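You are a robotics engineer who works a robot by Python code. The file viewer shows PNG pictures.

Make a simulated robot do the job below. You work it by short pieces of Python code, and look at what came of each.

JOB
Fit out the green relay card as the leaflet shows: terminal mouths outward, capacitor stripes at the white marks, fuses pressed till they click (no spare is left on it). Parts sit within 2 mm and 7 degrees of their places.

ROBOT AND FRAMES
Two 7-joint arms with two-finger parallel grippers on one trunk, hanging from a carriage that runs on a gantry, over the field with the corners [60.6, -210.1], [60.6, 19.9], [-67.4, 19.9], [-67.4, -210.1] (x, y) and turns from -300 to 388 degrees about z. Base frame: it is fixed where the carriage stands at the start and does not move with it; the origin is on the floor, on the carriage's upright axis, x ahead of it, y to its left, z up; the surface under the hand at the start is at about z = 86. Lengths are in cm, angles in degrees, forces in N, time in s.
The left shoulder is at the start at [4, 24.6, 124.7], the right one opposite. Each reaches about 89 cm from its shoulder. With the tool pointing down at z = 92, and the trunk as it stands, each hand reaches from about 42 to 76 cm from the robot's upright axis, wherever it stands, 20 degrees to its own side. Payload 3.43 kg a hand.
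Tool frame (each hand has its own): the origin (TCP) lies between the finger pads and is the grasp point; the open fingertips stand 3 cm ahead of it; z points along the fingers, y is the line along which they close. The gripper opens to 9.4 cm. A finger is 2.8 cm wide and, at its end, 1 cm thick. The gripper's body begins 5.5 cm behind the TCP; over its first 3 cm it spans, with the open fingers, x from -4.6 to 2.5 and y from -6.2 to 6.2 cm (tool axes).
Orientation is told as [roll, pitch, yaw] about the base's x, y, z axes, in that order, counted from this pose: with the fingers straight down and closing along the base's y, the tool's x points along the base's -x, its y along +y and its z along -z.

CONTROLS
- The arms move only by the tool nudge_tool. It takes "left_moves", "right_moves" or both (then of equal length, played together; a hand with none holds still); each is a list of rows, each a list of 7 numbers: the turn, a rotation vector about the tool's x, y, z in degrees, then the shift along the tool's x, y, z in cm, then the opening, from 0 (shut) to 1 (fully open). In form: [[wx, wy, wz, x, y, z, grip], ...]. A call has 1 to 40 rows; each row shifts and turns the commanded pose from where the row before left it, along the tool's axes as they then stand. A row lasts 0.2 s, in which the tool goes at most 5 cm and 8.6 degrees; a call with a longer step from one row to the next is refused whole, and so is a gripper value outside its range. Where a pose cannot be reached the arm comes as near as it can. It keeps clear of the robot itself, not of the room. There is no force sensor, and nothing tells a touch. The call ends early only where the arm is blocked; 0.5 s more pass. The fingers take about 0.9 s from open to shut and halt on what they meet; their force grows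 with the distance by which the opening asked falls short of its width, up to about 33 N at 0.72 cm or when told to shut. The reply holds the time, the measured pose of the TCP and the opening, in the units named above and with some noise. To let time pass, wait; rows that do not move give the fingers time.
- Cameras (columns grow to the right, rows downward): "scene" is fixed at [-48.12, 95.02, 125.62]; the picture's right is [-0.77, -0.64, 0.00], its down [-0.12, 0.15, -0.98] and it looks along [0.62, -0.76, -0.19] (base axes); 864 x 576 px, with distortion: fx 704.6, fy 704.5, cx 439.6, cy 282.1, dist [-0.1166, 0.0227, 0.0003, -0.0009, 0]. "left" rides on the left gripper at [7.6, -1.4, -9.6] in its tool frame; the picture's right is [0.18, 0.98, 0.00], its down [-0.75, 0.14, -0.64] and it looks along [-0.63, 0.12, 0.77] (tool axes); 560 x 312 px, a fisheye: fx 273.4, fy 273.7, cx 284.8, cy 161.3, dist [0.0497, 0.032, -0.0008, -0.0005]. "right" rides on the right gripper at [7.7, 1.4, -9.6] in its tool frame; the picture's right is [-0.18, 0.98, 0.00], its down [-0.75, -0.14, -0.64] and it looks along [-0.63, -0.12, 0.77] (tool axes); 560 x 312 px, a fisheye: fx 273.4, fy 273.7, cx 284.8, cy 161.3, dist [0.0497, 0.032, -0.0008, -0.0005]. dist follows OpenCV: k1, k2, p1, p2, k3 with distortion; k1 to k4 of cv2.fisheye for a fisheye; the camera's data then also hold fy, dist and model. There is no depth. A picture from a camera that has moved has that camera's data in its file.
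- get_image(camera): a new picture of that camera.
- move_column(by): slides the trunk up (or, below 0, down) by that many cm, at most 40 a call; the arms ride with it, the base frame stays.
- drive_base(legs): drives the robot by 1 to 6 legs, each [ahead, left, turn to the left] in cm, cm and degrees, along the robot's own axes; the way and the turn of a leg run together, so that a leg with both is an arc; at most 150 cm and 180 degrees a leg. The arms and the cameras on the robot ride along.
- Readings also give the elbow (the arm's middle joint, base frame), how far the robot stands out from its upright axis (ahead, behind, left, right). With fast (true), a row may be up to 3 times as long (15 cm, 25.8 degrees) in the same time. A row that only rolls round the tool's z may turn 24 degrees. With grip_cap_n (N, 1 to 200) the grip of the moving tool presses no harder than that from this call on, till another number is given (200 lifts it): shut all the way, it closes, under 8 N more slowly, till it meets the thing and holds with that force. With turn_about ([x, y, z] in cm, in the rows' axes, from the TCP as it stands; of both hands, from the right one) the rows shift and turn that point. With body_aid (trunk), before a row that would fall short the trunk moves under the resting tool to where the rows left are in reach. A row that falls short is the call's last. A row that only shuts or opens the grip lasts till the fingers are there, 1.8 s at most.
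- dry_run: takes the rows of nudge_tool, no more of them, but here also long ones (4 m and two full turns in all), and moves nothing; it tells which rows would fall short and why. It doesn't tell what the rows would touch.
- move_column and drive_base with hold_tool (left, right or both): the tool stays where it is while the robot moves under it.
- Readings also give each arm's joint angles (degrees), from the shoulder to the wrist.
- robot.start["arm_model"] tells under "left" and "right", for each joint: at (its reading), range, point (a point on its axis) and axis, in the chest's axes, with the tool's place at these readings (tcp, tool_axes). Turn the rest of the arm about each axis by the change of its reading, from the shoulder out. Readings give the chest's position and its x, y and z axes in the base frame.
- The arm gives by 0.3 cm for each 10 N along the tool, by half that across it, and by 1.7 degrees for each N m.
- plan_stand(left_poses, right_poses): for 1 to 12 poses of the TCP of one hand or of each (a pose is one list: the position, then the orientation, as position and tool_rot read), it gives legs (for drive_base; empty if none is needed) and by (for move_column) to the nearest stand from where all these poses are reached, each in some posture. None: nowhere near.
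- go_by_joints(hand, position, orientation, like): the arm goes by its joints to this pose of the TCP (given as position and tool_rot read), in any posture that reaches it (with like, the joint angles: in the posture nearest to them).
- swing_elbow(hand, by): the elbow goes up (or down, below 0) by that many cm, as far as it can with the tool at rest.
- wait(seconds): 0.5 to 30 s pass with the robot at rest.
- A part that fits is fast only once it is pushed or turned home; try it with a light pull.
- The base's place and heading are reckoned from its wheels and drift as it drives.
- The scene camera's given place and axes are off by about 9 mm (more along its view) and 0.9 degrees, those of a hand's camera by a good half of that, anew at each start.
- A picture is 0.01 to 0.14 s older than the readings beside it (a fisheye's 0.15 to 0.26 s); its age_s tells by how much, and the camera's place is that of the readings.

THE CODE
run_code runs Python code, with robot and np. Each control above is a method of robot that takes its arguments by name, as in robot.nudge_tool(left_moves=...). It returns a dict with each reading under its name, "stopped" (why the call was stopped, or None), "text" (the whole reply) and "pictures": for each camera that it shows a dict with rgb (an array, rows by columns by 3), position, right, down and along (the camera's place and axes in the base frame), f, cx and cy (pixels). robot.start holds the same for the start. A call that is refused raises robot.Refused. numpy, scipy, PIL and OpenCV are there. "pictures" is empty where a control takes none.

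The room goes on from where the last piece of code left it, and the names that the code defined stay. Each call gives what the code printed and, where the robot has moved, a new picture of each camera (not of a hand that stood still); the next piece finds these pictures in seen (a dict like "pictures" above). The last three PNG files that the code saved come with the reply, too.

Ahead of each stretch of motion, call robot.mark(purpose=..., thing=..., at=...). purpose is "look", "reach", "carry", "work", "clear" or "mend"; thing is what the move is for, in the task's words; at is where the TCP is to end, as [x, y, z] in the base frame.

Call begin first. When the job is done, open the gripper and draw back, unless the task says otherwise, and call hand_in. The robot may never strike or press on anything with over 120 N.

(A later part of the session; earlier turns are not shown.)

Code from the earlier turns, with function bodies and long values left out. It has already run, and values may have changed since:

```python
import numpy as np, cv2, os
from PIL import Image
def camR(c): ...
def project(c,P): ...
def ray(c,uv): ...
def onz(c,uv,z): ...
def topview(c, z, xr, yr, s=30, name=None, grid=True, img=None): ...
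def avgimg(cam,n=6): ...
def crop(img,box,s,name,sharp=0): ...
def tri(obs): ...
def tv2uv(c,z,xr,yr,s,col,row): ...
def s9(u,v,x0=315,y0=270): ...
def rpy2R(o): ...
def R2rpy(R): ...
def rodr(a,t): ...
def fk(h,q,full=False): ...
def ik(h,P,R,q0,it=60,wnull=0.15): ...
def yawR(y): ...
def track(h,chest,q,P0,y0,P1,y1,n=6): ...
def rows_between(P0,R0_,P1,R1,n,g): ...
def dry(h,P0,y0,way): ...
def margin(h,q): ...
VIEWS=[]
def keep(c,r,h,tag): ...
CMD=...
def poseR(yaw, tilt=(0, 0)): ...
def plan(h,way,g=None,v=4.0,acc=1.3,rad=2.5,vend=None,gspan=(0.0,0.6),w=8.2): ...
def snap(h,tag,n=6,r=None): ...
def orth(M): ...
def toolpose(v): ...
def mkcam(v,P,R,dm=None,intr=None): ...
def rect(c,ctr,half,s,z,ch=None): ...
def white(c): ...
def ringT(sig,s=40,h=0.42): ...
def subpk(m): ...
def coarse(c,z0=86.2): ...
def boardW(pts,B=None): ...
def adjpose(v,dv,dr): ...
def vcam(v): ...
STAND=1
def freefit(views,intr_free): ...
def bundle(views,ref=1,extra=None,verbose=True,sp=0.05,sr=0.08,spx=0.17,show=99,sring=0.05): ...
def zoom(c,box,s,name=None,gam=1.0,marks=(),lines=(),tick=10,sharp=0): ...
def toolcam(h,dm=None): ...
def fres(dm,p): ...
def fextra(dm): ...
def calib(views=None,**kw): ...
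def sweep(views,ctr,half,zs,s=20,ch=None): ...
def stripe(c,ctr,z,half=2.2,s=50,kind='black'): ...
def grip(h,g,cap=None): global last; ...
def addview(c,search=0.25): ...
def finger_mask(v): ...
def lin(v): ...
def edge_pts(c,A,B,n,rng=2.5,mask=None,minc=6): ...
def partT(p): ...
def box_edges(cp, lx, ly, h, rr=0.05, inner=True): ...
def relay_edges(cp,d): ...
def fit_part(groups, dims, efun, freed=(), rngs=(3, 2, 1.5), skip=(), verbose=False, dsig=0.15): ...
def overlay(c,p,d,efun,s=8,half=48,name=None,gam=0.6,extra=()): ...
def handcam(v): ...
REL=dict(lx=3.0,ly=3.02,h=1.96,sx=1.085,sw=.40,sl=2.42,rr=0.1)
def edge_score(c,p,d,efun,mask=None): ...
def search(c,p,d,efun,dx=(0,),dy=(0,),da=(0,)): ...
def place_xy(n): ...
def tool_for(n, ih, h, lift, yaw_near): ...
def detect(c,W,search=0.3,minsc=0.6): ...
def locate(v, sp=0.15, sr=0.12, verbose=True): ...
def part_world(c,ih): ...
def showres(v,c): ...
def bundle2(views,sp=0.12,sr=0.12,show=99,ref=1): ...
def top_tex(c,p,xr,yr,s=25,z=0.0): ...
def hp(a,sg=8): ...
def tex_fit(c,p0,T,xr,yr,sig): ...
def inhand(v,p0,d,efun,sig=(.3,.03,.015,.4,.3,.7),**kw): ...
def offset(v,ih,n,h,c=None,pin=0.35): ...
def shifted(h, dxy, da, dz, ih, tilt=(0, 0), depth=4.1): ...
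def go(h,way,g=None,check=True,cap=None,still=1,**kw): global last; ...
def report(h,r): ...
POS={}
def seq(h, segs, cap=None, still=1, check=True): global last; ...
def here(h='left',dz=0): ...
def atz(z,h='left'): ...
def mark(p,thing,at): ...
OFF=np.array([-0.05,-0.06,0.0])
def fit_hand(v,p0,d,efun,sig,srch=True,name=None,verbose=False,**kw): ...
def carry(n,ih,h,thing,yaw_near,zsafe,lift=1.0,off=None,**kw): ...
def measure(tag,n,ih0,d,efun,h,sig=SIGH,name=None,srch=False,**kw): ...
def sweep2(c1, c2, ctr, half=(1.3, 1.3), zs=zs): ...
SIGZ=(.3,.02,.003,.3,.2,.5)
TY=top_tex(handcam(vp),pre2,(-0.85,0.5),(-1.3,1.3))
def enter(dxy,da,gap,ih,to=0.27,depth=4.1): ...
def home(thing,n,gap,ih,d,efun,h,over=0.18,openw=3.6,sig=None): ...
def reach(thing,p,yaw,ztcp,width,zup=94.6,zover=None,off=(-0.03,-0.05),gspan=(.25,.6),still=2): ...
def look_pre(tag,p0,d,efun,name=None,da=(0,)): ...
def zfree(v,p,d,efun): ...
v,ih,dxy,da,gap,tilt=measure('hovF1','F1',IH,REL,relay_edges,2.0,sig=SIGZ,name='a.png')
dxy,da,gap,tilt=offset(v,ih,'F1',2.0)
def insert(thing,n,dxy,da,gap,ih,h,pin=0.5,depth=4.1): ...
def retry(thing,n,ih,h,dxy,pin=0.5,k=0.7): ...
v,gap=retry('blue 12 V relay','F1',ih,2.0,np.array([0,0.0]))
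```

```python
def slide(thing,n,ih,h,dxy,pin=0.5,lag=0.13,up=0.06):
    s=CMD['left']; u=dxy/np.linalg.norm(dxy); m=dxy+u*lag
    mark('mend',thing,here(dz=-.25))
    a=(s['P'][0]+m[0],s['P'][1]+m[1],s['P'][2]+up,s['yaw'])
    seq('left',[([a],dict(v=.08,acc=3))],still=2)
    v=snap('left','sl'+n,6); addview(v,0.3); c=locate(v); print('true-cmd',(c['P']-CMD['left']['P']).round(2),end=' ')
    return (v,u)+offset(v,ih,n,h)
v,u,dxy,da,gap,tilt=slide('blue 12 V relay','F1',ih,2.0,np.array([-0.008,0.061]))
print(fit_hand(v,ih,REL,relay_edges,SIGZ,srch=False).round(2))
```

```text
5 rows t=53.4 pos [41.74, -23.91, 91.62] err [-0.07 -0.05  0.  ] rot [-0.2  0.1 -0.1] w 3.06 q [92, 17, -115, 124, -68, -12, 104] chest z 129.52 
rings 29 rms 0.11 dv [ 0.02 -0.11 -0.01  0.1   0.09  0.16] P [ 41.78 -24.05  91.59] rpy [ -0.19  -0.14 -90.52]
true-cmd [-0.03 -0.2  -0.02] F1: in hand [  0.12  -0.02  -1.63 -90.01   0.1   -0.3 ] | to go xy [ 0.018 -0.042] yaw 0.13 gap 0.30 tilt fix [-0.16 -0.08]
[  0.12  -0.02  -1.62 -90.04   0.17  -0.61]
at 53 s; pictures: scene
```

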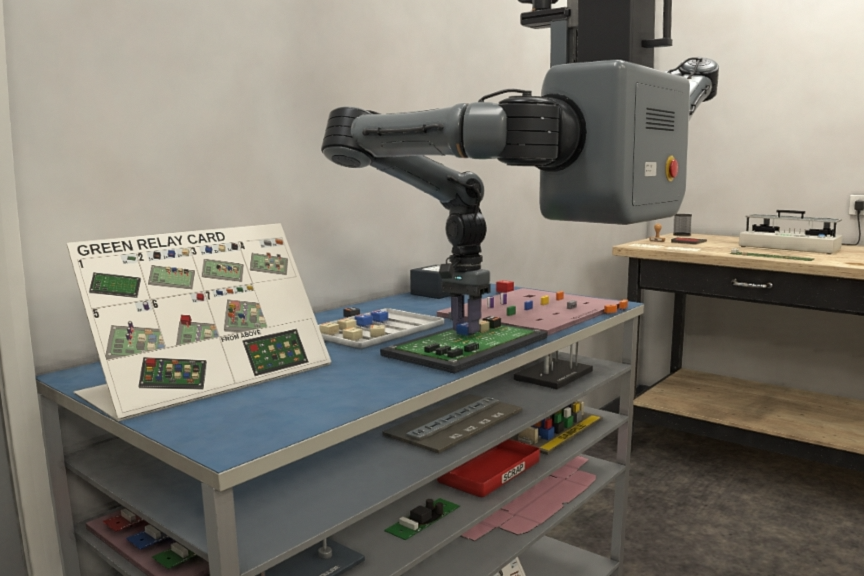

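```python
def home(thing,n,gap,ih,d,efun,h,over=0.18,openw=3.6,back=(0,0)):
    mark('work',thing,here(dz=-gap)); t=list(here(dz=-gap-over)); t[0]+=back[0]; t[1]+=back[1]
    seq('left',[([t],dict(v=.3,acc=3))],still=1)
    v=snap('left','home'+n,6); addview(v,0.3); c=locate(v,verbose=False); o=offset(v,ih,n,h)
    assert o[2]<0.13,'not home'
    mark('clear',thing,here(dz=3))
    seq('left',[('grip',openw)],still=0)
def insert(thing,n,dxy,da,gap,ih,h,pin=0.5,depth=4.1):
    mark('work',thing,here(dz=-gap))
    enter(dxy,da,gap,ih,to=pin-0.22,depth=depth)
    v=snap('left','in'+n,6); addview(v,0.3); c=locate(v); print('true-cmd',(c['P']-CMD['left']['P']).round(2),end=' ')
    dxy,da,gap,_=offset(v,ih,n,h); back=np.zeros(2)
    if gap>pin-0.1 and 0.025<np.linalg.norm(dxy)<0.2:
        v,u,dxy,da,gap,_=slide(thing,n,ih,h,dxy,pin,lag=0.11,up=0.02); back=-u*0.09
    assert gap<pin-0.1,'pins not in'
    return v,gap,back
home('blue 12 V relay','F1',gap,ih,REL,relay_edges,2.0,back=-u*0.1)
reach('beige 24 V relay',POS['Y4'],269.7,90.42,4.4,off=(-0.03,-0.03))
vp,pre=look_pre('preY4',[0,0,-1.68,90,0,0],REL,relay_edges,'a.png')
```

```text
3 rows t=54.1 pos [41.79, -24.06, 91.38] err [-0.04 -0.11  0.24] rot [0.  0.1 0. ] w 3.06 q [91, 16, -115, 123, -68, -12, 104] chest z 129.54 
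F1: in hand [  0.12  -0.02  -1.63 -90.01   0.1   -0.3 ] | to go xy [ 0.001 -0.04 ] yaw 0.11 gap 0.07 tilt fix [-0.19 -0.04]
1 rows t=55.1 pos [41.81, -24.11, 91.15] err [-0.02 -0.16  0.01] rot [0.  0.1 0. ] w 3.55 q [91, 16, -115, 123, -68, -12, 104] chest z 129.65 
14 rows t=58.0 pos [61.4, -9.4, 90.58] err [-0.05  0.02  0.16] rot [-0.1  0.1 -0.3] w 4.37 q [94, 33, -120, 94, -62, 2, 60] chest z 129.73 
rings 23 rms 0.10 dv [ 0.1   0.01 -0.16  0.01  0.12  0.09] P [61.47 -9.41 90.32] rpy [ -0.23  -0.   -90.48]
before the grip [ 0.03 -0.07 -1.68 90.57  0.01  0.02]
at 58 s; pictures: scene, left, a.png
```

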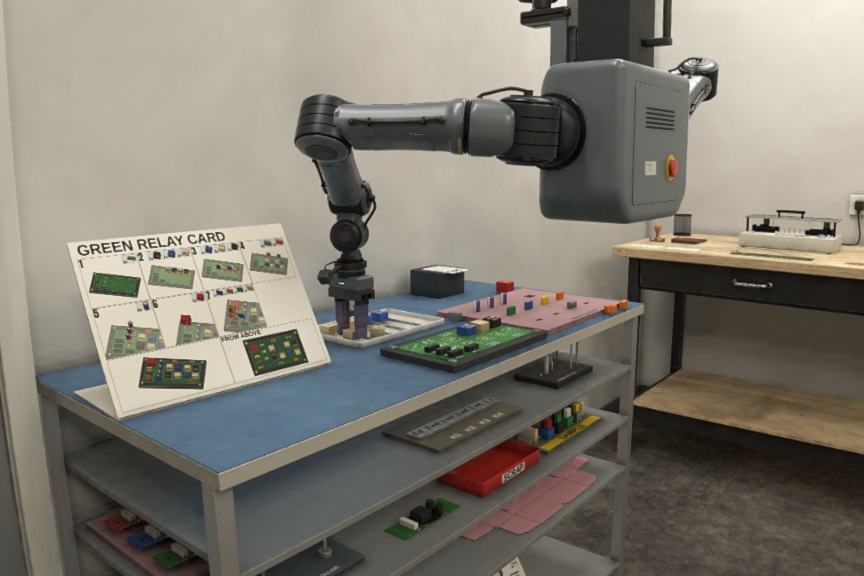

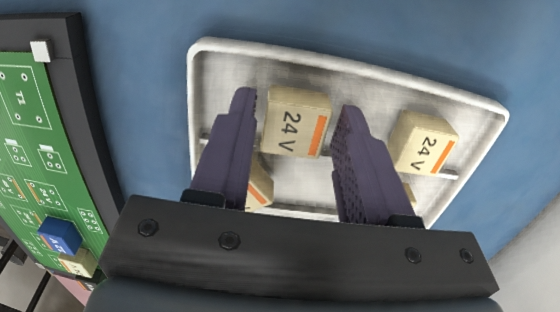

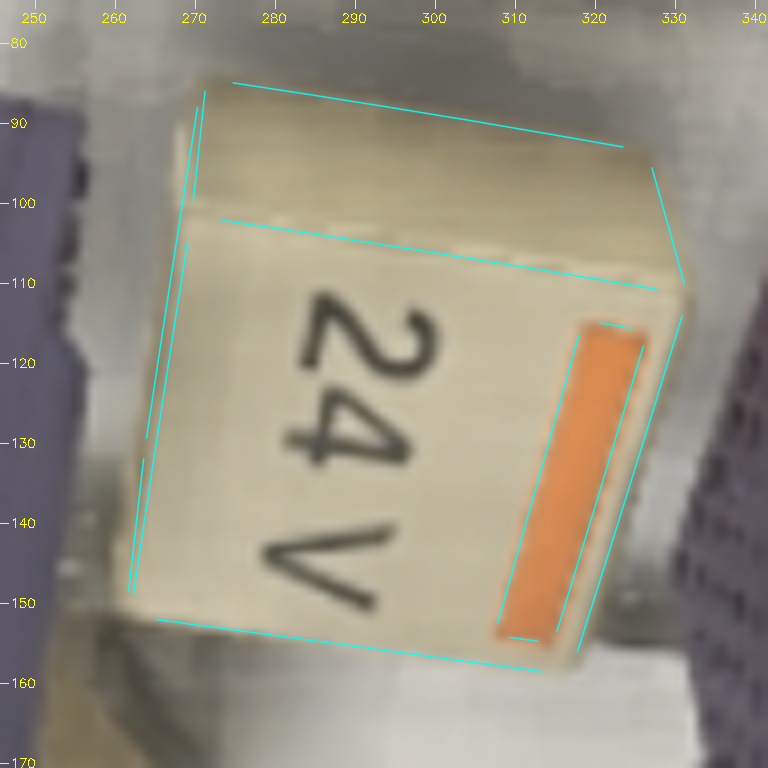

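```python
def carry(n,ih,h,thing,yaw_near,zsafe,lift=0.9,off=None,via=(),**kw):
    T=tool_for(n,ih,h,lift,yaw_near); T[:3]-=OFF if off is None else np.array(off); s=CMD['left']; dy=T[3]-s['yaw']
    mark('carry',thing,T-[0,0,lift,0]); A=T+[0,0,1.2,0]
    return seq('left',[([(*s['P'][:2],zsafe,s['yaw']+np.clip(dy*.02,-2,2)),*via,(T[0],T[1],max(zsafe,A[2]+1),T[3]-np.clip(dy*.02,-3,3)),A],dict(rad=1.6,acc=1.1,**kw)),([T],dict(v=.45,acc=3))],still=2)
def beige_z(v,p):
    q,sc=tex_fit(handcam(v),p,TY,(-0.85,0.5),(-1.3,1.3),[.3,.3,.3,2,.01,.01]); print('label',q.round(3),round(sc,3)); return q
grip('left',0.0,cap=20)
v=snap('left','gripY4',6); addview(v,0.35); c=locate(v)
q=beige_z(v,[pre[0],-0.01,-1.68,90,0,0]); zk=0.5*(88.745-c['P'][2])+0.5*(88.745-CMD['left']['P'][2]); print(zk)
IH=fit_hand(v,[q[0],-0.015,0.6*q[2]+0.4*zk,90,0,0],REL,relay_edges,SIGZ); print('held',IH.round(2))
carry('F0',IH,2.0,'beige 24 V relay',90,94.8,off=(-.07,-.18,0))
v,ih,dxy,da,gap,tilt=measure('hovF0','F0',IH,REL,relay_edges,2.0,sig=SIGZ,name='a.png'); beige_z(v,ih);
```

```text
t=59.2 pos [61.39, -9.41, 90.58] err [-0.06  0.01  0.16] rot [0.  0.1 0.2] w 3.03 q [94, 33, -120, 94, -62, 2, 61] chest z 129.73 
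rings 23 rms 0.11 dv [ 0.11 -0.02 -0.15  0.04  0.03  0.05] P [61.5  -9.37 90.36] rpy [ -0.17   0.04 -90.01]
label [ 0.054  0.017 -1.668 89.91   0.    -0.   ] 0.986
-1.6463135159036995
held [ 0.03  0.01 -1.66 89.78 -0.14  0.4 ]
31 rows t=65.5 pos [41.82, -19.33, 92.11] err [-0.06  0.02 -0.11] rot [-0.1 -0.1  0.2] w 3.03 q [103, 19, -128, 129, -55, -10, -77] chest z 129.73 
rings 22 rms 0.11 dv [ 0.05 -0.12  0.04  0.07 -0.05  0.04] P [ 41.9  -19.46  92.15] rpy [-0.08  0.09 90.13]
true-cmd [ 0.02 -0.12 -0.07] F0: in hand [ 0.03  0.01 -1.66 89.61 -0.27  0.38] | to go xy [-0.085 -0.052] yaw -0.14 gap 0.83 tilt fix [ 0.47 -0.19]
label [ 0.033  0.015 -1.636 89.92  -0.269  0.38 ] 0.982
at 66 s; pictures: scene, left, a.png
```

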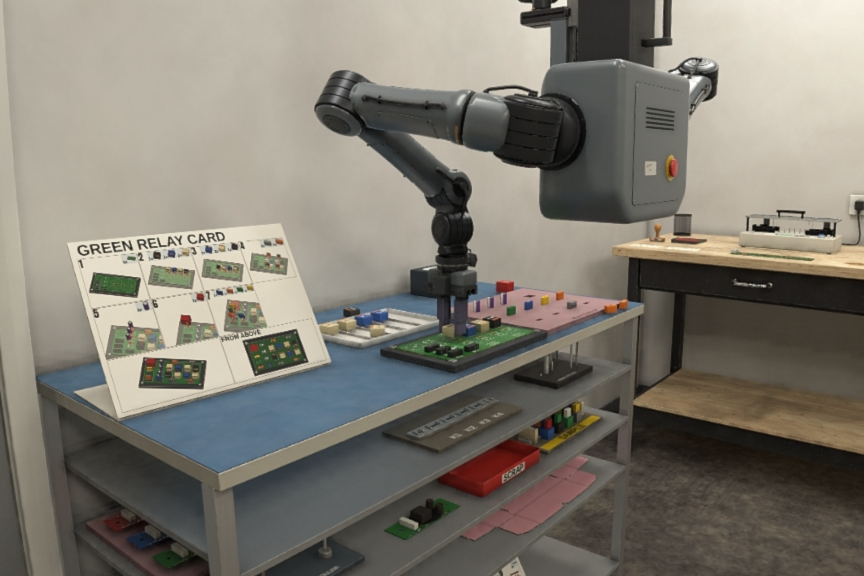

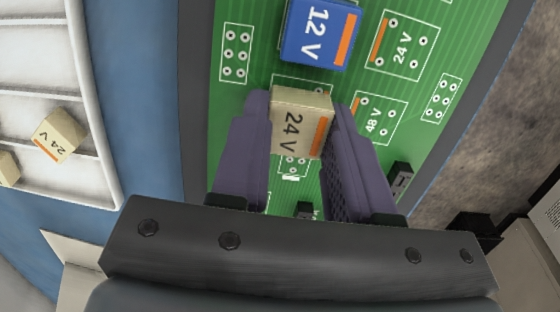

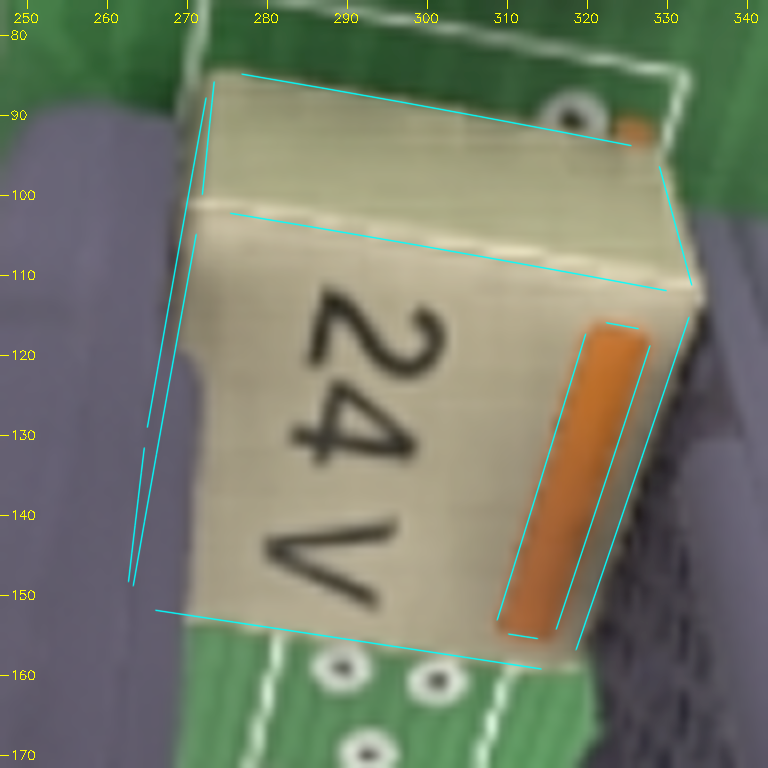

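```python
ih[1]=-0.005; ih[5]=0.2; ih[3]=89.9; dxy,da,gap,tilt=offset(v,ih,'F0',2.0)
v,gap,back=insert('beige 24 V relay','F0',dxy,da,gap,ih,2.0)
home('beige 24 V relay','F0',gap,ih,REL,relay_edges,2.0,back=back,openw=3.5)
V={(v['h'],v['tag']):v for v in VIEWS}
use=[vcam(V['left',t]) for t in ('preB1','hovK1')]+[vcam(V['left','gripY1'])]
addview(V['left','gripY1'],0.35); use[2]=locate(V['left','gripY1'])
ps,_,sd=fit_part([(use,POS['K2'],[.3,.3,.1,3,.05,.05])],REL,relay_edges,rngs=(2,1.5)); POS['K2']=ps[0]; print(ps[0].round(2),sd.round(2))
Image.fromarray(np.hstack([topview(c,87.2,(71,82),(-30,-20),s=50) for c in use])).save('a.png')
p=POS['K2']; s=CMD['left']
print(dry('left',s['P'],s['yaw'],[([41.8,-19.4,94.6],90),([p[0],p[1],94],81),([p[0],p[1],90.1],81),([p[0],p[1],95],81),([37,-19.5,95],0),([37,-19.5,91.3],0)])['text'])
```

```text
F0: in hand [ 0.03 -0.   -1.66 89.9  -0.27  0.2 ] | to go xy [-0.096 -0.059] yaw -0.43 gap 0.83 tilt fix [ 0.29 -0.19]
5 rows t=66.6 pos [41.68, -19.5, 91.87] err [-0.11 -0.09  0.2 ] rot [0.  0.  0.1] w 3.03 q [102, 18, -128, 129, -55, -11, -77] chest z 129.74 
rings 22 rms 0.13 dv [-0.06 -0.06 -0.05 -0.02 -0.06  0.07] P [ 41.66 -19.53  91.75] rpy [-0.06  0.03 89.61]
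true-cmd [-0.12 -0.12  0.08] F0: in hand [ 0.03 -0.   -1.66 89.9  -0.27  0.2 ] | to go xy [ 0.141 -0.002] yaw 0.09 gap 0.43 tilt fix [ 0.22 -0.21]
6 rows t=67.9 pos [41.86, -19.46, 91.76] err [-0.18 -0.05  0.07] rot [0.  0.1 0.2] w 3.03 q [102, 18, -128, 129, -55, -11, -78] chest z 129.73 
rings 22 rms 0.14 dv [-0.01 -0.06 -0.12  0.02 -0.07  0.05] P [ 41.82 -19.52  91.61] rpy [-0.    0.01 89.67]
true-cmd [-0.22 -0.11 -0.09] F0: in hand [ 0.03 -0.   -1.66 89.9  -0.27  0.2 ] | to go xy [-0.01  -0.012] yaw 0.03 gap 0.29 tilt fix [ 0.2  -0.27]
3 rows t=68.6 pos [41.79, -19.36, 91.34] err [-0.16  0.05  0.11] rot [0.  0.1 0.2] w 3.03 q [102, 18, -129, 128, -55, -11, -78] chest z 129.73 
F0: in hand [ 0.03 -0.   -1.66 89.9  -0.27  0.2 ] | to go xy [-0.009 -0.013] yaw 0.03 gap 0.03 tilt fix [ 0.19 -0.3 ]
1 rows t=70.6 pos [41.88, -19.4, 91.34] err [-0.07  0.01  0.11] rot [ 0.   0.1 -0.3] w 3.45 q [102, 18, -129, 128, -55, -11, -78] chest z 129.73 
rings 24 rms 0.11 dv [ 0.05 -0.05 -0.04 -0.05  0.11 -0.29] P [ 61.4  -20.2   90.45] rpy [ -0.26   0.27 -90.57]
[ 77.93 -25.14  88.28  79.83  -0.01   0.02] [0.01 0.01 0.01 0.28 0.05 0.05]
left hand would fall short: row 2, 3, 4 (row 2: joint 3 at its end (1 is at the shoulder); short by 0.6 cm and 0.0 degrees; another posture of the arm reaches the last pose; with body_aid the robot looks for a place from which the rows are in reach)
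at 71 s; pictures: scene, left, a.png
```

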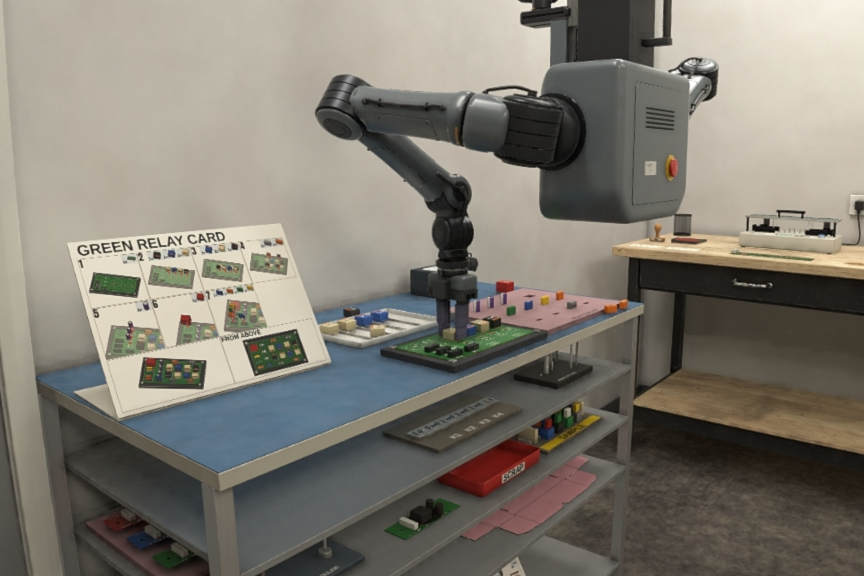

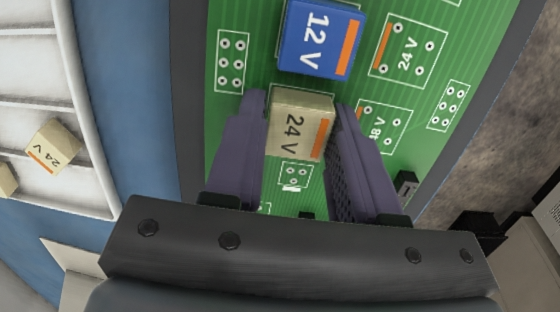

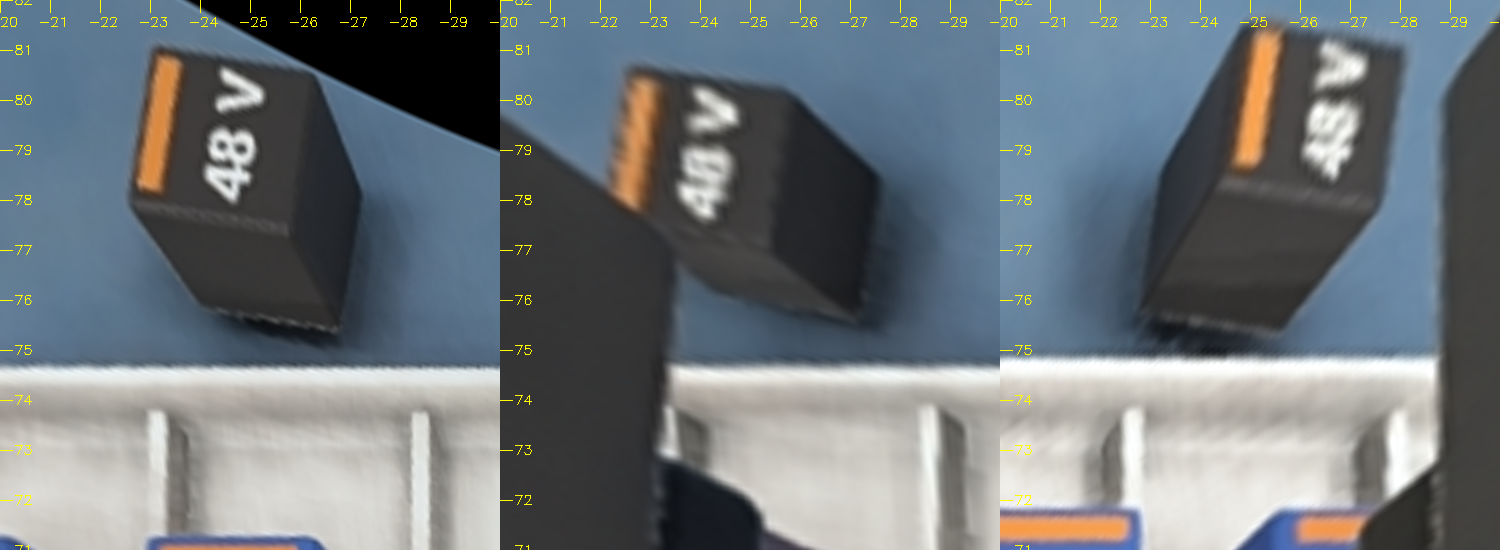

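```python
def drytry(way,**kw):
    rows,_,_=plan('left',way,0.45,**kw); 
    if len(rows)>40: rows,_,_=plan('left',way,0.45,v=8,w=17,acc=4)
    return robot.dry_run(left_moves=rows)['text']
s=CMD['left']; p=POS['K2']
for yw in (79.8,):
    for zo in (93.8,92.5):
        print(yw,zo,drytry([atz(94.6),(p[0]-4,p[1],94,yw),(p[0],p[1],zo,yw),(p[0],p[1],90.1,yw)]))
print(drytry([atz(94.6),(p[0]-4,p[1],94,340),(p[0],p[1],93,349.8),(p[0],p[1],90.1,349.8)]))
print(drytry([atz(94.6),(p[0]-4,p[1],94,250),(p[0],p[1],93,259.8),(p[0],p[1],90.1,259.8)]))
print('N0 yaw0',drytry([atz(94.8),(50,-20,94.8,50),(37,-19.5,94.8,0),(37,-19.5,91.2,0)]))
for dz in (0,3,5): 
    q,e,a=ik('left',np.array([p[0],p[1],93])-np.array([11.9,-30,129.7-dz]),yawR(80),last['left_joint angles'],it=200); print(dz,q.round(0),e.round(2))
```

```text
79.8 93.8 left hand would fall short: row 12, 13 (row 12: joint 3 at its end (1 is at the shoulder); short by 0.9 cm and 0.0 degrees; another posture of the arm reaches the last pose; with body_aid the robot looks for a place from which the rows are in reach)
79.8 92.5 left hand would fall short: row 12, 13 (row 12: joint 3 at its end (1 is at the shoulder); short by 0.4 cm and 0.0 degrees; another posture of the arm reaches the last pose; with body_aid the robot looks for a place from which the rows are in reach)
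left hand would fall short: row 34, 35 (row 34: joint 3 at its end (1 is at the shoulder); short by 0.4 cm and 1.0 degrees; another posture of the arm reaches the last pose; with body_aid the robot looks for a place from which the rows are in reach)
left hand would fall short: row 24 (row 24: joint 3 at its end (1 is at the shoulder); short by 2.0 cm and 1.0 degrees; another posture of the arm reaches the last pose; with body_aid the robot looks for a place from which the rows are in reach)
N0 yaw0 every row is in reach
0 [  89.  -16. -147.   27.  -46.   52. -124.] 4.35
3 [  93.  -15. -147.   30.  -50.   51. -127.] 2.16
5 [  96.  -14. -147.   32.  -52.   51. -128.] 1.14
at 71 s; pictures: scene
```

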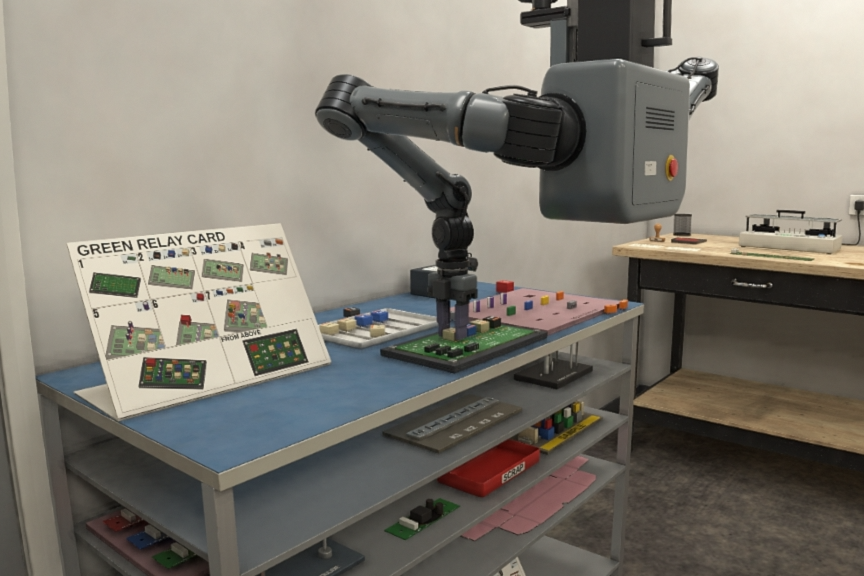

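```python
def enter(dxy,da,gap,ih,to=0.27,depth=4.1,gain=(0.6,0.9)):
    a=shifted('left',np.array(dxy)*gain,da,-min(0.15,max(gap-0.72,0)),ih,depth=depth); b=list(a); b[2]=CMD['left']['P'][2]-(gap-to)
    seq('left',[([a],dict(v=.5,acc=3)),([b],dict(v=.25,acc=3))],still=2)
reach('beige 24 V relay',POS['Y2'],89.7,90.6,4.4,off=(-0.03,-0.1))
vp,pre=look_pre('preY2',[0,0,-1.83,-90,0,0],REL,relay_edges,'a.png')
assert abs(pre[1])<0.25 and abs(pre[0])<0.4
grip('left',0.0,cap=20)
v=snap('left','gripY2',6); addview(v,0.35); c=locate(v)
q=beige_z(v,[pre[0],-0.01,-1.83,-90,0,0]); zk=0.5*(88.745-c['P'][2])+0.5*(88.745-CMD['left']['P'][2]); print(zk)
```

```text
14 rows t=73.5 pos [68.87, -14.96, 90.59] err [-0.04 -0.19 -0.01] rot [ 0.1 -0.  -0.1] w 4.33 q [96, 15, -128, 73, -57, 16, -120] chest z 129.55 
before the grip [  0.26   0.    -1.83 -89.56   0.04  -0.  ]
t=74.5 pos [68.87, -14.96, 90.59] err [-0.04 -0.19 -0.01] rot [ 0.1 -0.  -0.1] w 3.04 q [96, 15, -128, 73, -57, 16, -120] chest z 129.54 
rings 3 rms 0.04 dv [ 0.02 -0.06 -0.11 -0.01 -0.03  0.01] P [ 68.86 -15.03  90.48] rpy [ 0.01 -0.04 89.62]
label [  0.323  -0.006  -1.889 -89.62    0.      0.   ] 0.983
-1.7963595110760622
at 75 s; pictures: scene, left, a.png
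```

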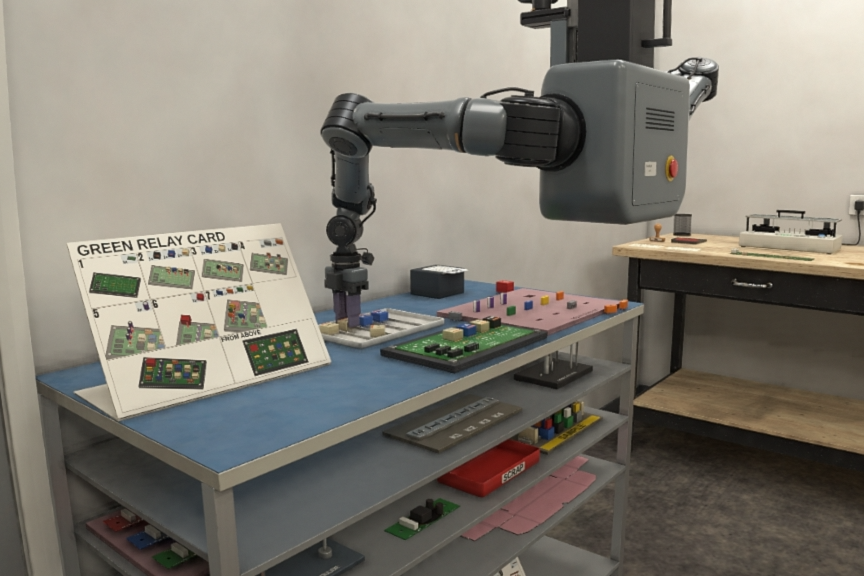

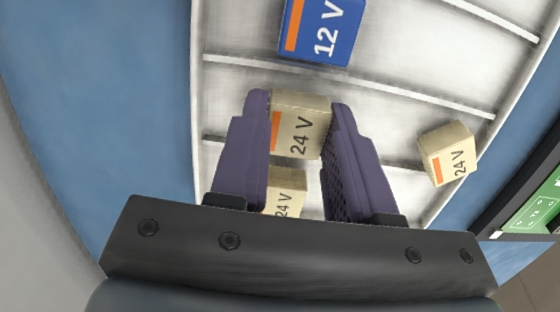

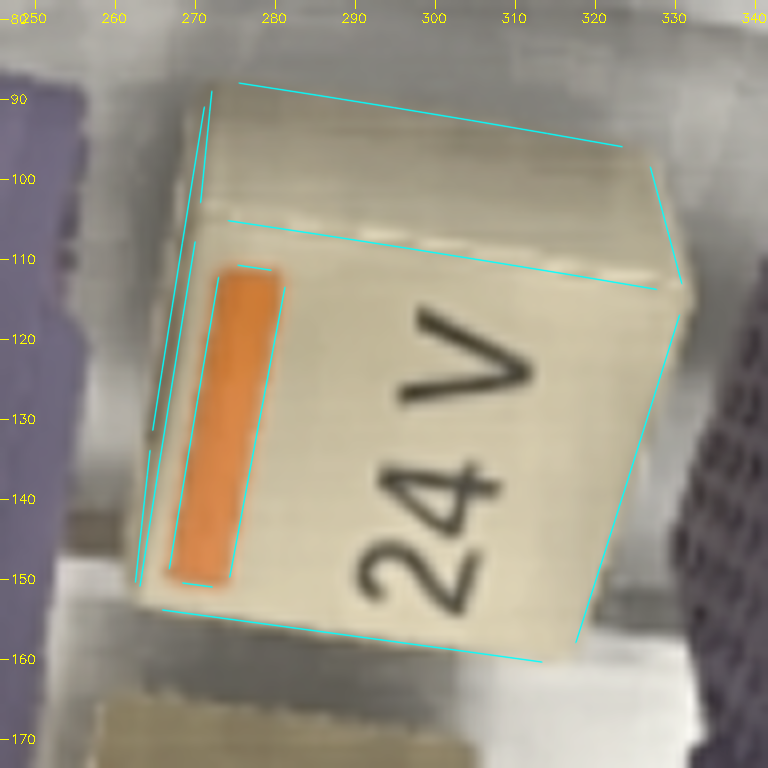

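```python
IH=fit_hand(v,[0.27,-0.015,-1.84,-90,0,0],REL,relay_edges,SIGZ); print('held',IH.round(2))
IH[1]=-0.015
carry('N1',IH,2.0,'beige 24 V relay',90,95.0,off=(-.06,-.15,-.04))
v,ih,dxy,da,gap,tilt=measure('hovN1','N1',IH,REL,relay_edges,2.0,sig=SIGZ,name='a.png'); beige_z(v,ih);
```

```text
held [  0.25  -0.01  -1.84 -89.64  -0.06  -0.17]
18 rows t=78.2 pos [37.0, -24.36, 92.44] err [-0.01 -0.09 -0.01] rot [-0.1  0.1 -0. ] w 3.03 q [96, 11, -119, 131, -65, -13, -65] chest z 129.59 
rings 16 rms 0.11 dv [-0.06 -0.07 -0.1   0.01 -0.04  0.04] P [ 36.98 -24.41  92.36] rpy [ 0.09  0.16 89.32]
true-cmd [-0.03 -0.14 -0.09] N1: in hand [  0.24  -0.    -1.84 -89.77   0.05  -0.31] | to go xy [-0.013  0.015] yaw 0.05 gap 0.86 tilt fix [ 0.47 -0.15]
label [  0.301  -0.008  -1.859 -89.566   0.055  -0.305] 0.98
at 78 s; pictures: scene, left, a.png
```

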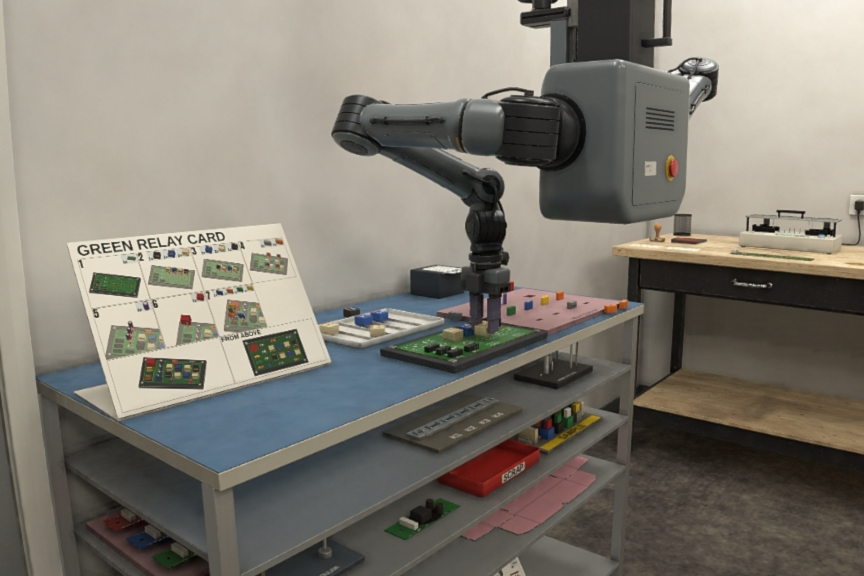

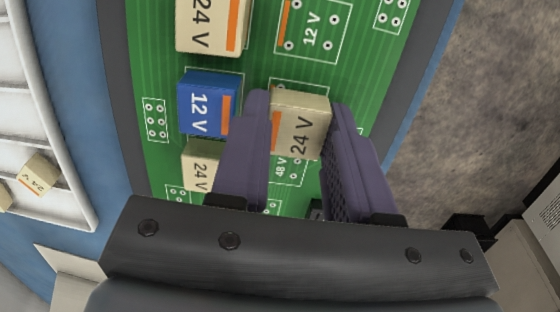

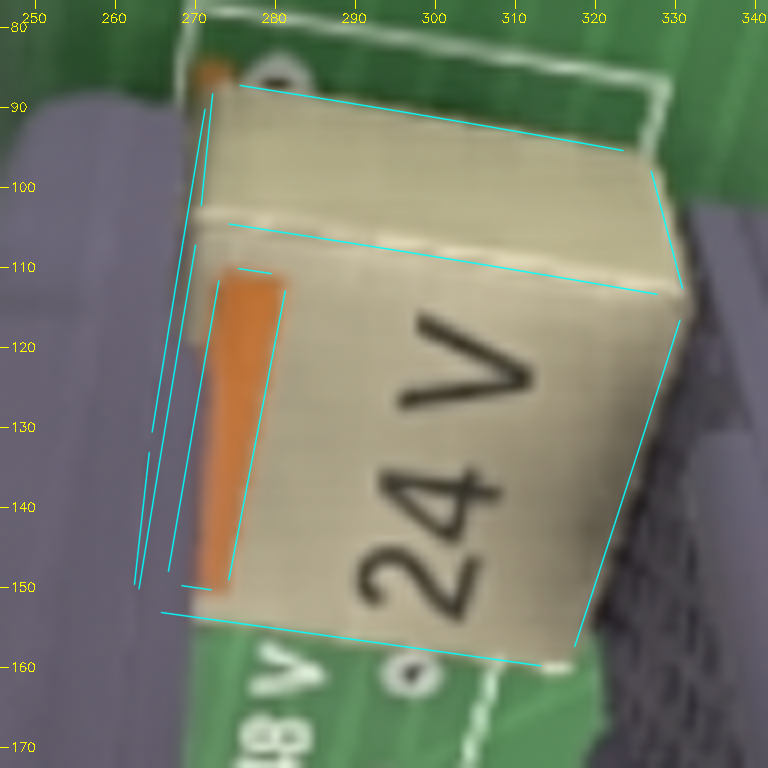

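```python
v,gap,back=insert('beige 24 V relay','N1',np.zeros(2),0.0,gap,ih,2.0)
home('beige 24 V relay','N1',gap,ih,REL,relay_edges,2.0,back=back,openw=3.5)
reach('blue 12 V relay',POS['B3'],89.7,90.6,4.4,off=(-0.03,-0.16),gspan=(.3,.6))
vp,pre=look_pre('preB3',[0,0,-1.80,-90,0,0],REL,relay_edges,'a.png')
```

```text
5 rows t=79.3 pos [36.97, -24.29, 91.77] err [-0.04 -0.02 -0.1 ] rot [-0.1  0.1 -0. ] w 3.03 q [95, 11, -119, 130, -65, -14, -65] chest z 129.59 
rings 13 rms 0.12 dv [-0.   -0.14  0.02  0.01 -0.08  0.13] P [ 36.99 -24.4   91.85] rpy [ 0.04  0.13 89.35]
true-cmd [-0.02 -0.12 -0.02] N1: in hand [  0.24  -0.    -1.84 -89.77   0.05  -0.31] | to go xy [-0.018  0.001] yaw 0.02 gap 0.34 tilt fix [ 0.44 -0.1 ]
3 rows t=80.0 pos [36.99, -24.22, 91.53] err [-0.02  0.05  0.18] rot [ 0.   0.1 -0. ] w 3.03 q [94, 10, -120, 130, -64, -14, -66] chest z 129.6 
N1: in hand [  0.24  -0.    -1.84 -89.77   0.05  -0.31] | to go xy [-0.018 -0.006] yaw 0.01 gap 0.02 tilt fix [ 0.42 -0.04]
1 rows t=80.8 pos [36.89, -24.43, 91.57] err [-0.12 -0.16  0.22] rot [0.  0.  0.1] w 3.47 q [94, 10, -120, 130, -64, -15, -66] chest z 129.59 
15 rows t=83.9 pos [68.9, -20.22, 90.58] err [ 0.   -0.13 -0.02] rot [-0.1 -0.1 -0.1] w 4.35 q [94, 9, -125, 69, -59, 16, -117] chest z 129.56 
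before the grip [  0.09   0.09  -1.8  -90.02  -0.06  -0.05]
at 84 s; pictures: scene, left, a.png
```

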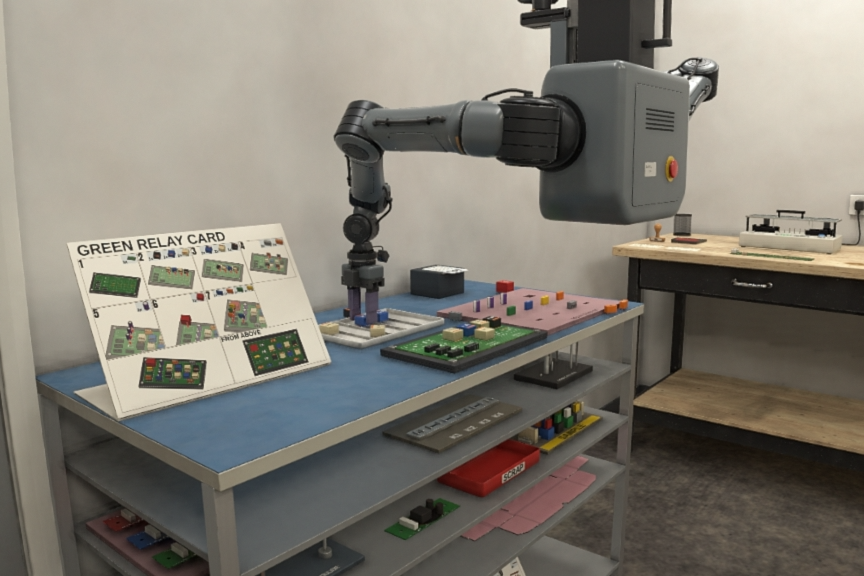

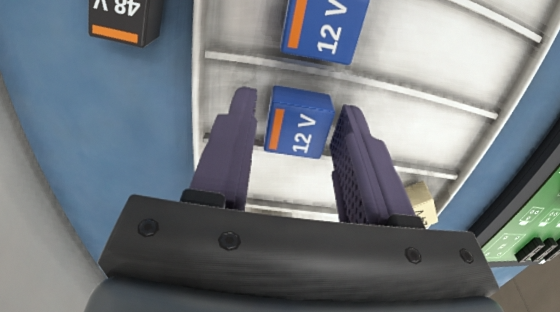

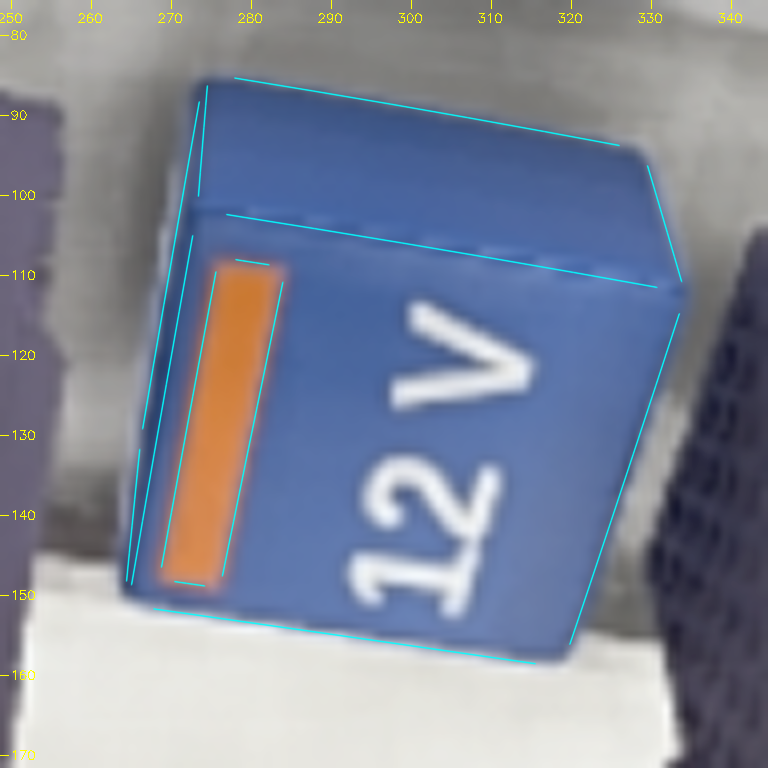

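```python
V={(v['h'],v['tag']):v for v in VIEWS}
pB=fit_hand(V['left','gripB1'],[0.12,-0.02,-1.65,-90,0,0],REL,relay_edges,(.3,.005,.003,.1,.05,.05),srch=False)
TB=top_tex(handcam(V['left','gripB1']),pB,(-0.85,0.5),(-1.3,1.3)); print(pB.round(3))
grip('left',0.0,cap=20)
v=snap('left','gripB3',6); v['st']=STAND
q,sc=tex_fit(handcam(v),[pre[0],-0.015,-1.8,-90,0,0],TB,(-0.85,0.5),(-1.3,1.3),[.3,.3,.3,2,.01,.01]); print(q.round(3),sc)
z=0.6*q[2]+0.4*-1.83
IH=fit_hand(v,[q[0],-0.015,z,-90,0,0],REL,relay_edges,SIGZ); print('held',IH.round(2)); IH[1]=-0.015; IH[5]*=0.5
carry('N2',IH,2.0,'blue 12 V relay',90,95.0,off=(-.04,-.14,-.05))
v,ih,dxy,da,gap,tilt=measure('hovN2','N2',IH,REL,relay_edges,2.0,sig=SIGZ,name='a.png')
```

```text
[  0.123  -0.015  -1.65  -89.941  -0.007  -0.012]
t=85.1 pos [68.91, -20.22, 90.59] err [ 0.01 -0.13 -0.01] rot [-0.1 -0.1 -0.1] w 3.04 q [94, 9, -125, 69, -59, 16, -117] chest z 129.56 
[  0.089  -0.012  -1.827 -89.971  -0.001  -0.   ] 0.9969502780786959
held [  0.09  -0.    -1.83 -89.76  -0.06  -0.34]
18 rows t=88.8 pos [37.0, -28.91, 92.34] err [ 0.04 -0.09 -0.1 ] rot [ 0.2 -0.  -0.1] w 3.04 q [94, 3, -116, 125, -66, -10, -62] chest z 129.63 
rings 22 rms 0.13 dv [-0.06 -0.16  0.01  0.06 -0.    0.09] P [ 36.92 -29.07  92.39] rpy [ 0.02 -0.29 89.4 ]
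true-cmd [-0.04 -0.24 -0.05] N2: in hand [  0.09  -0.    -1.83 -89.64  -0.07  -0.47] | to go xy [0.014 0.095] yaw -0.16 gap 0.90 tilt fix [0.18 0.05]
at 89 s; pictures: scene, left, a.png
```

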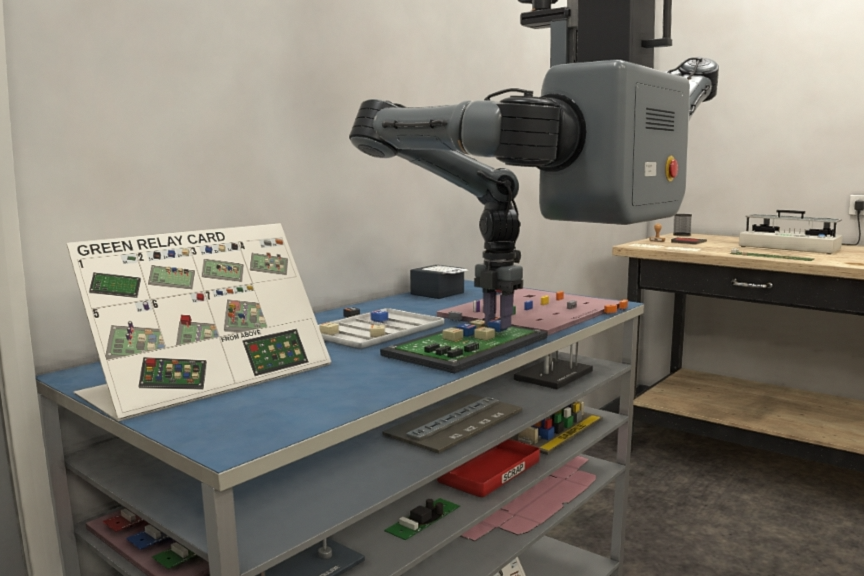

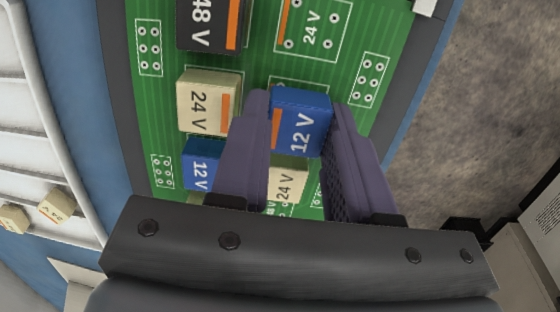

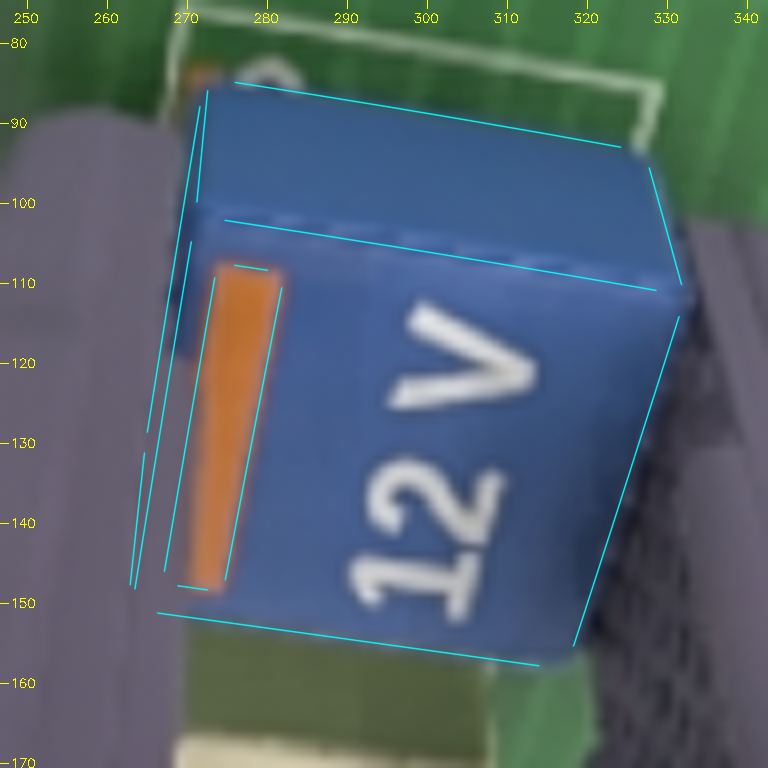

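```python
ih[5]=-0.25; dxy,da,gap,tilt=offset(v,ih,'N2',2.0)
v,gap,back=insert('blue 12 V relay','N2',dxy*[0,0.9],0.0,gap,ih,2.0)
home('blue 12 V relay','N2',gap,ih,REL,relay_edges,2.0,back=back,openw=3.5)
reach('beige 24 V relay',POS['Y3'],89.7,90.6,4.4,off=(0.0,-0.2),gspan=(.3,.6))
vp,pre=look_pre('preY3',[0,0,-1.83,-90,0,0],REL,relay_edges,'a.png')
```

```text
N2: in hand [  0.09  -0.    -1.83 -89.64  -0.07  -0.25] | to go xy [0.014 0.086] yaw -0.16 gap 0.90 tilt fix [-0.04  0.05]
5 rows t=89.9 pos [36.89, -28.95, 91.93] err [-0.07 -0.2   0.11] rot [ 0.2 -0.  -0.1] w 3.04 q [94, 3, -116, 124, -66, -11, -62] chest z 129.63 
rings 22 rms 0.14 dv [ 0.05 -0.04 -0.02  0.02 -0.06  0.15] P [ 36.92 -28.98  91.84] rpy [-0.02 -0.26 89.42]
true-cmd [-0.04 -0.22  0.02] N2: in hand [  0.09  -0.    -1.83 -89.64  -0.07  -0.25] | to go xy [ 0.009 -0.004] yaw -0.18 gap 0.35 tilt fix [-0.01  0.09]
3 rows t=90.6 pos [36.97, -28.83, 91.49] err [ 0.01 -0.08  0.19] rot [ 0.1  0.1 -0.2] w 3.04 q [94, 3, -117, 124, -66, -11, -62] chest z 129.65 
N2: in hand [  0.09  -0.    -1.83 -89.64  -0.07  -0.25] | to go xy [0.018 0.023] yaw -0.16 gap 0.02 tilt fix [0.   0.04]
1 rows t=91.7 pos [36.99, -28.81, 91.38] err [ 0.03 -0.06  0.08] rot [ 0.1  0.2 -0.2] w 3.85 q [93, 3, -117, 124, -66, -12, -63] chest z 129.63 
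17 rows t=95.2 pos [68.83, -9.37, 90.51] err [-0.07 -0.09 -0.09] rot [-0.2  0.  -0. ] w 4.35 q [95, 23, -125, 75, -59, 13, -126] chest z 129.65 
before the grip [  0.12  -0.11  -1.83 -89.37   0.27   0.  ]
at 95 s; pictures: scene, left, a.png
```

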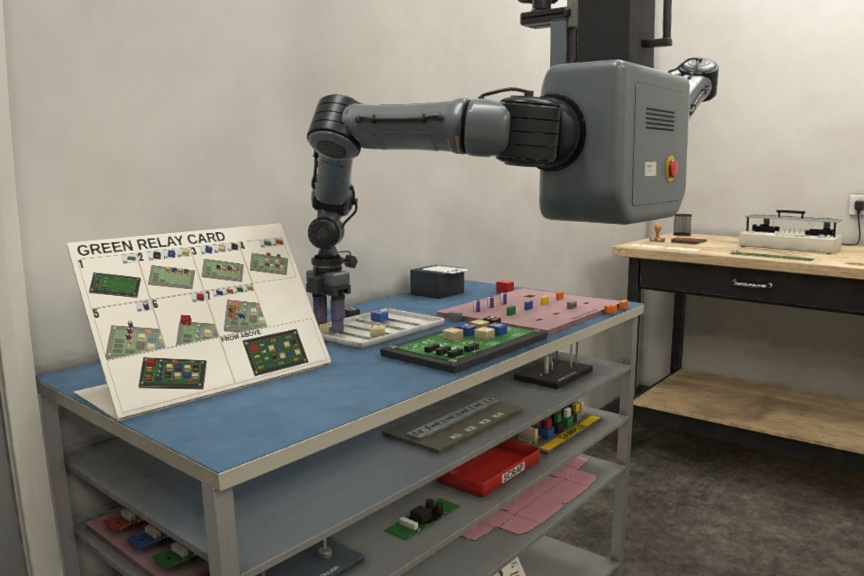

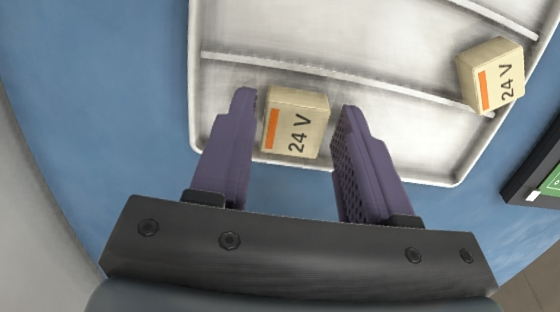

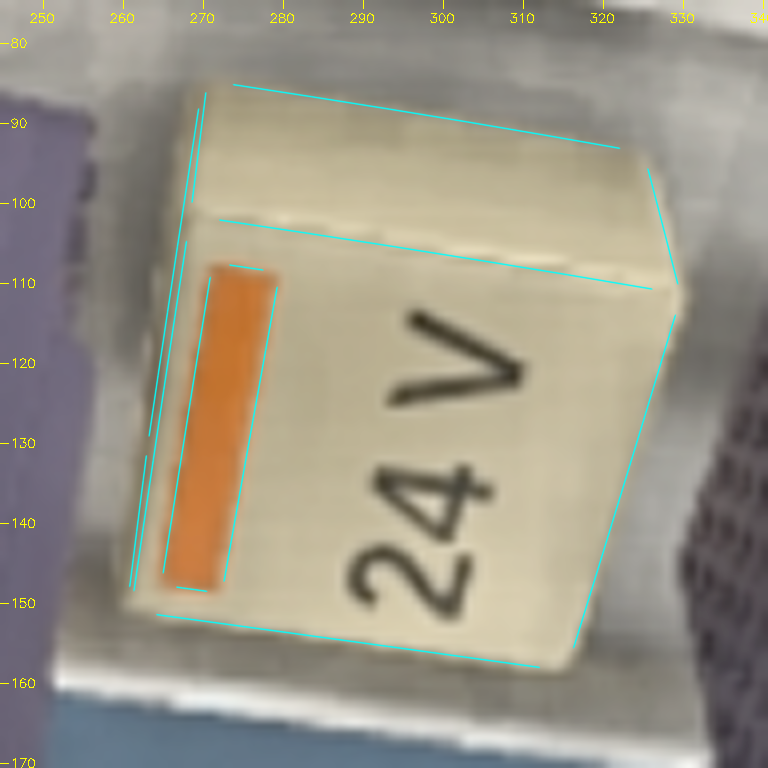

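```python
grip('left',0.0,cap=20)
v=snap('left','gripY3',6); v['st']=STAND
q=beige_z(v,[pre[0],-0.01,-1.83,-90,0,0]); z=0.6*(q[2]+0.03)+0.4*-1.82
IH=fit_hand(v,[q[0]-.05,-0.015,z,-90,0,0],REL,relay_edges,SIGZ); print('held',IH.round(2)); IH[1]=-0.01; IH[5]*=0.5
carry('N3',IH,2.0,'beige 24 V relay',90,95.0,off=(-.04,-.19,-.05))
v,ih,dxy,da,gap,tilt=measure('hovN3','N3',IH,REL,relay_edges,2.0,sig=SIGZ,name='a.png'); beige_z(v,ih);
```

```text
t=96.6 pos [68.8, -9.43, 90.68] err [-0.1  -0.15  0.08] rot [-0.2  0.  -0. ] w 3.06 q [96, 23, -125, 75, -59, 13, -126] chest z 129.66 
label [  0.192  -0.01   -1.897 -89.992   0.001   0.   ] 0.982
held [  0.12  -0.02  -1.85 -90.14   0.01   0.04]
20 rows t=100.7 pos [37.01, -33.66, 92.46] err [ 0.08 -0.15 -0.  ] rot [-0.2  0.  -0. ] w 3.06 q [91, -3, -112, 118, -70, -10, -62] chest z 129.78 
rings 6 rms 0.14 dv [-0.05 -0.01  0.08 -0.   -0.01 -0.01] P [ 36.88 -33.67  92.51] rpy [-0.05  0.21 89.64]
true-cmd [-0.05 -0.16  0.04] N3: in hand [  0.12  -0.02  -1.85 -90.12   0.09  -0.04] | to go xy [ 0.006 -0.01 ] yaw 0.08 gap 1.00 tilt fix [ 0.25 -0.05]
label [  0.195  -0.011  -1.905 -89.884   0.092  -0.04 ] 0.968
at 101 s; pictures: scene, left, a.png
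```

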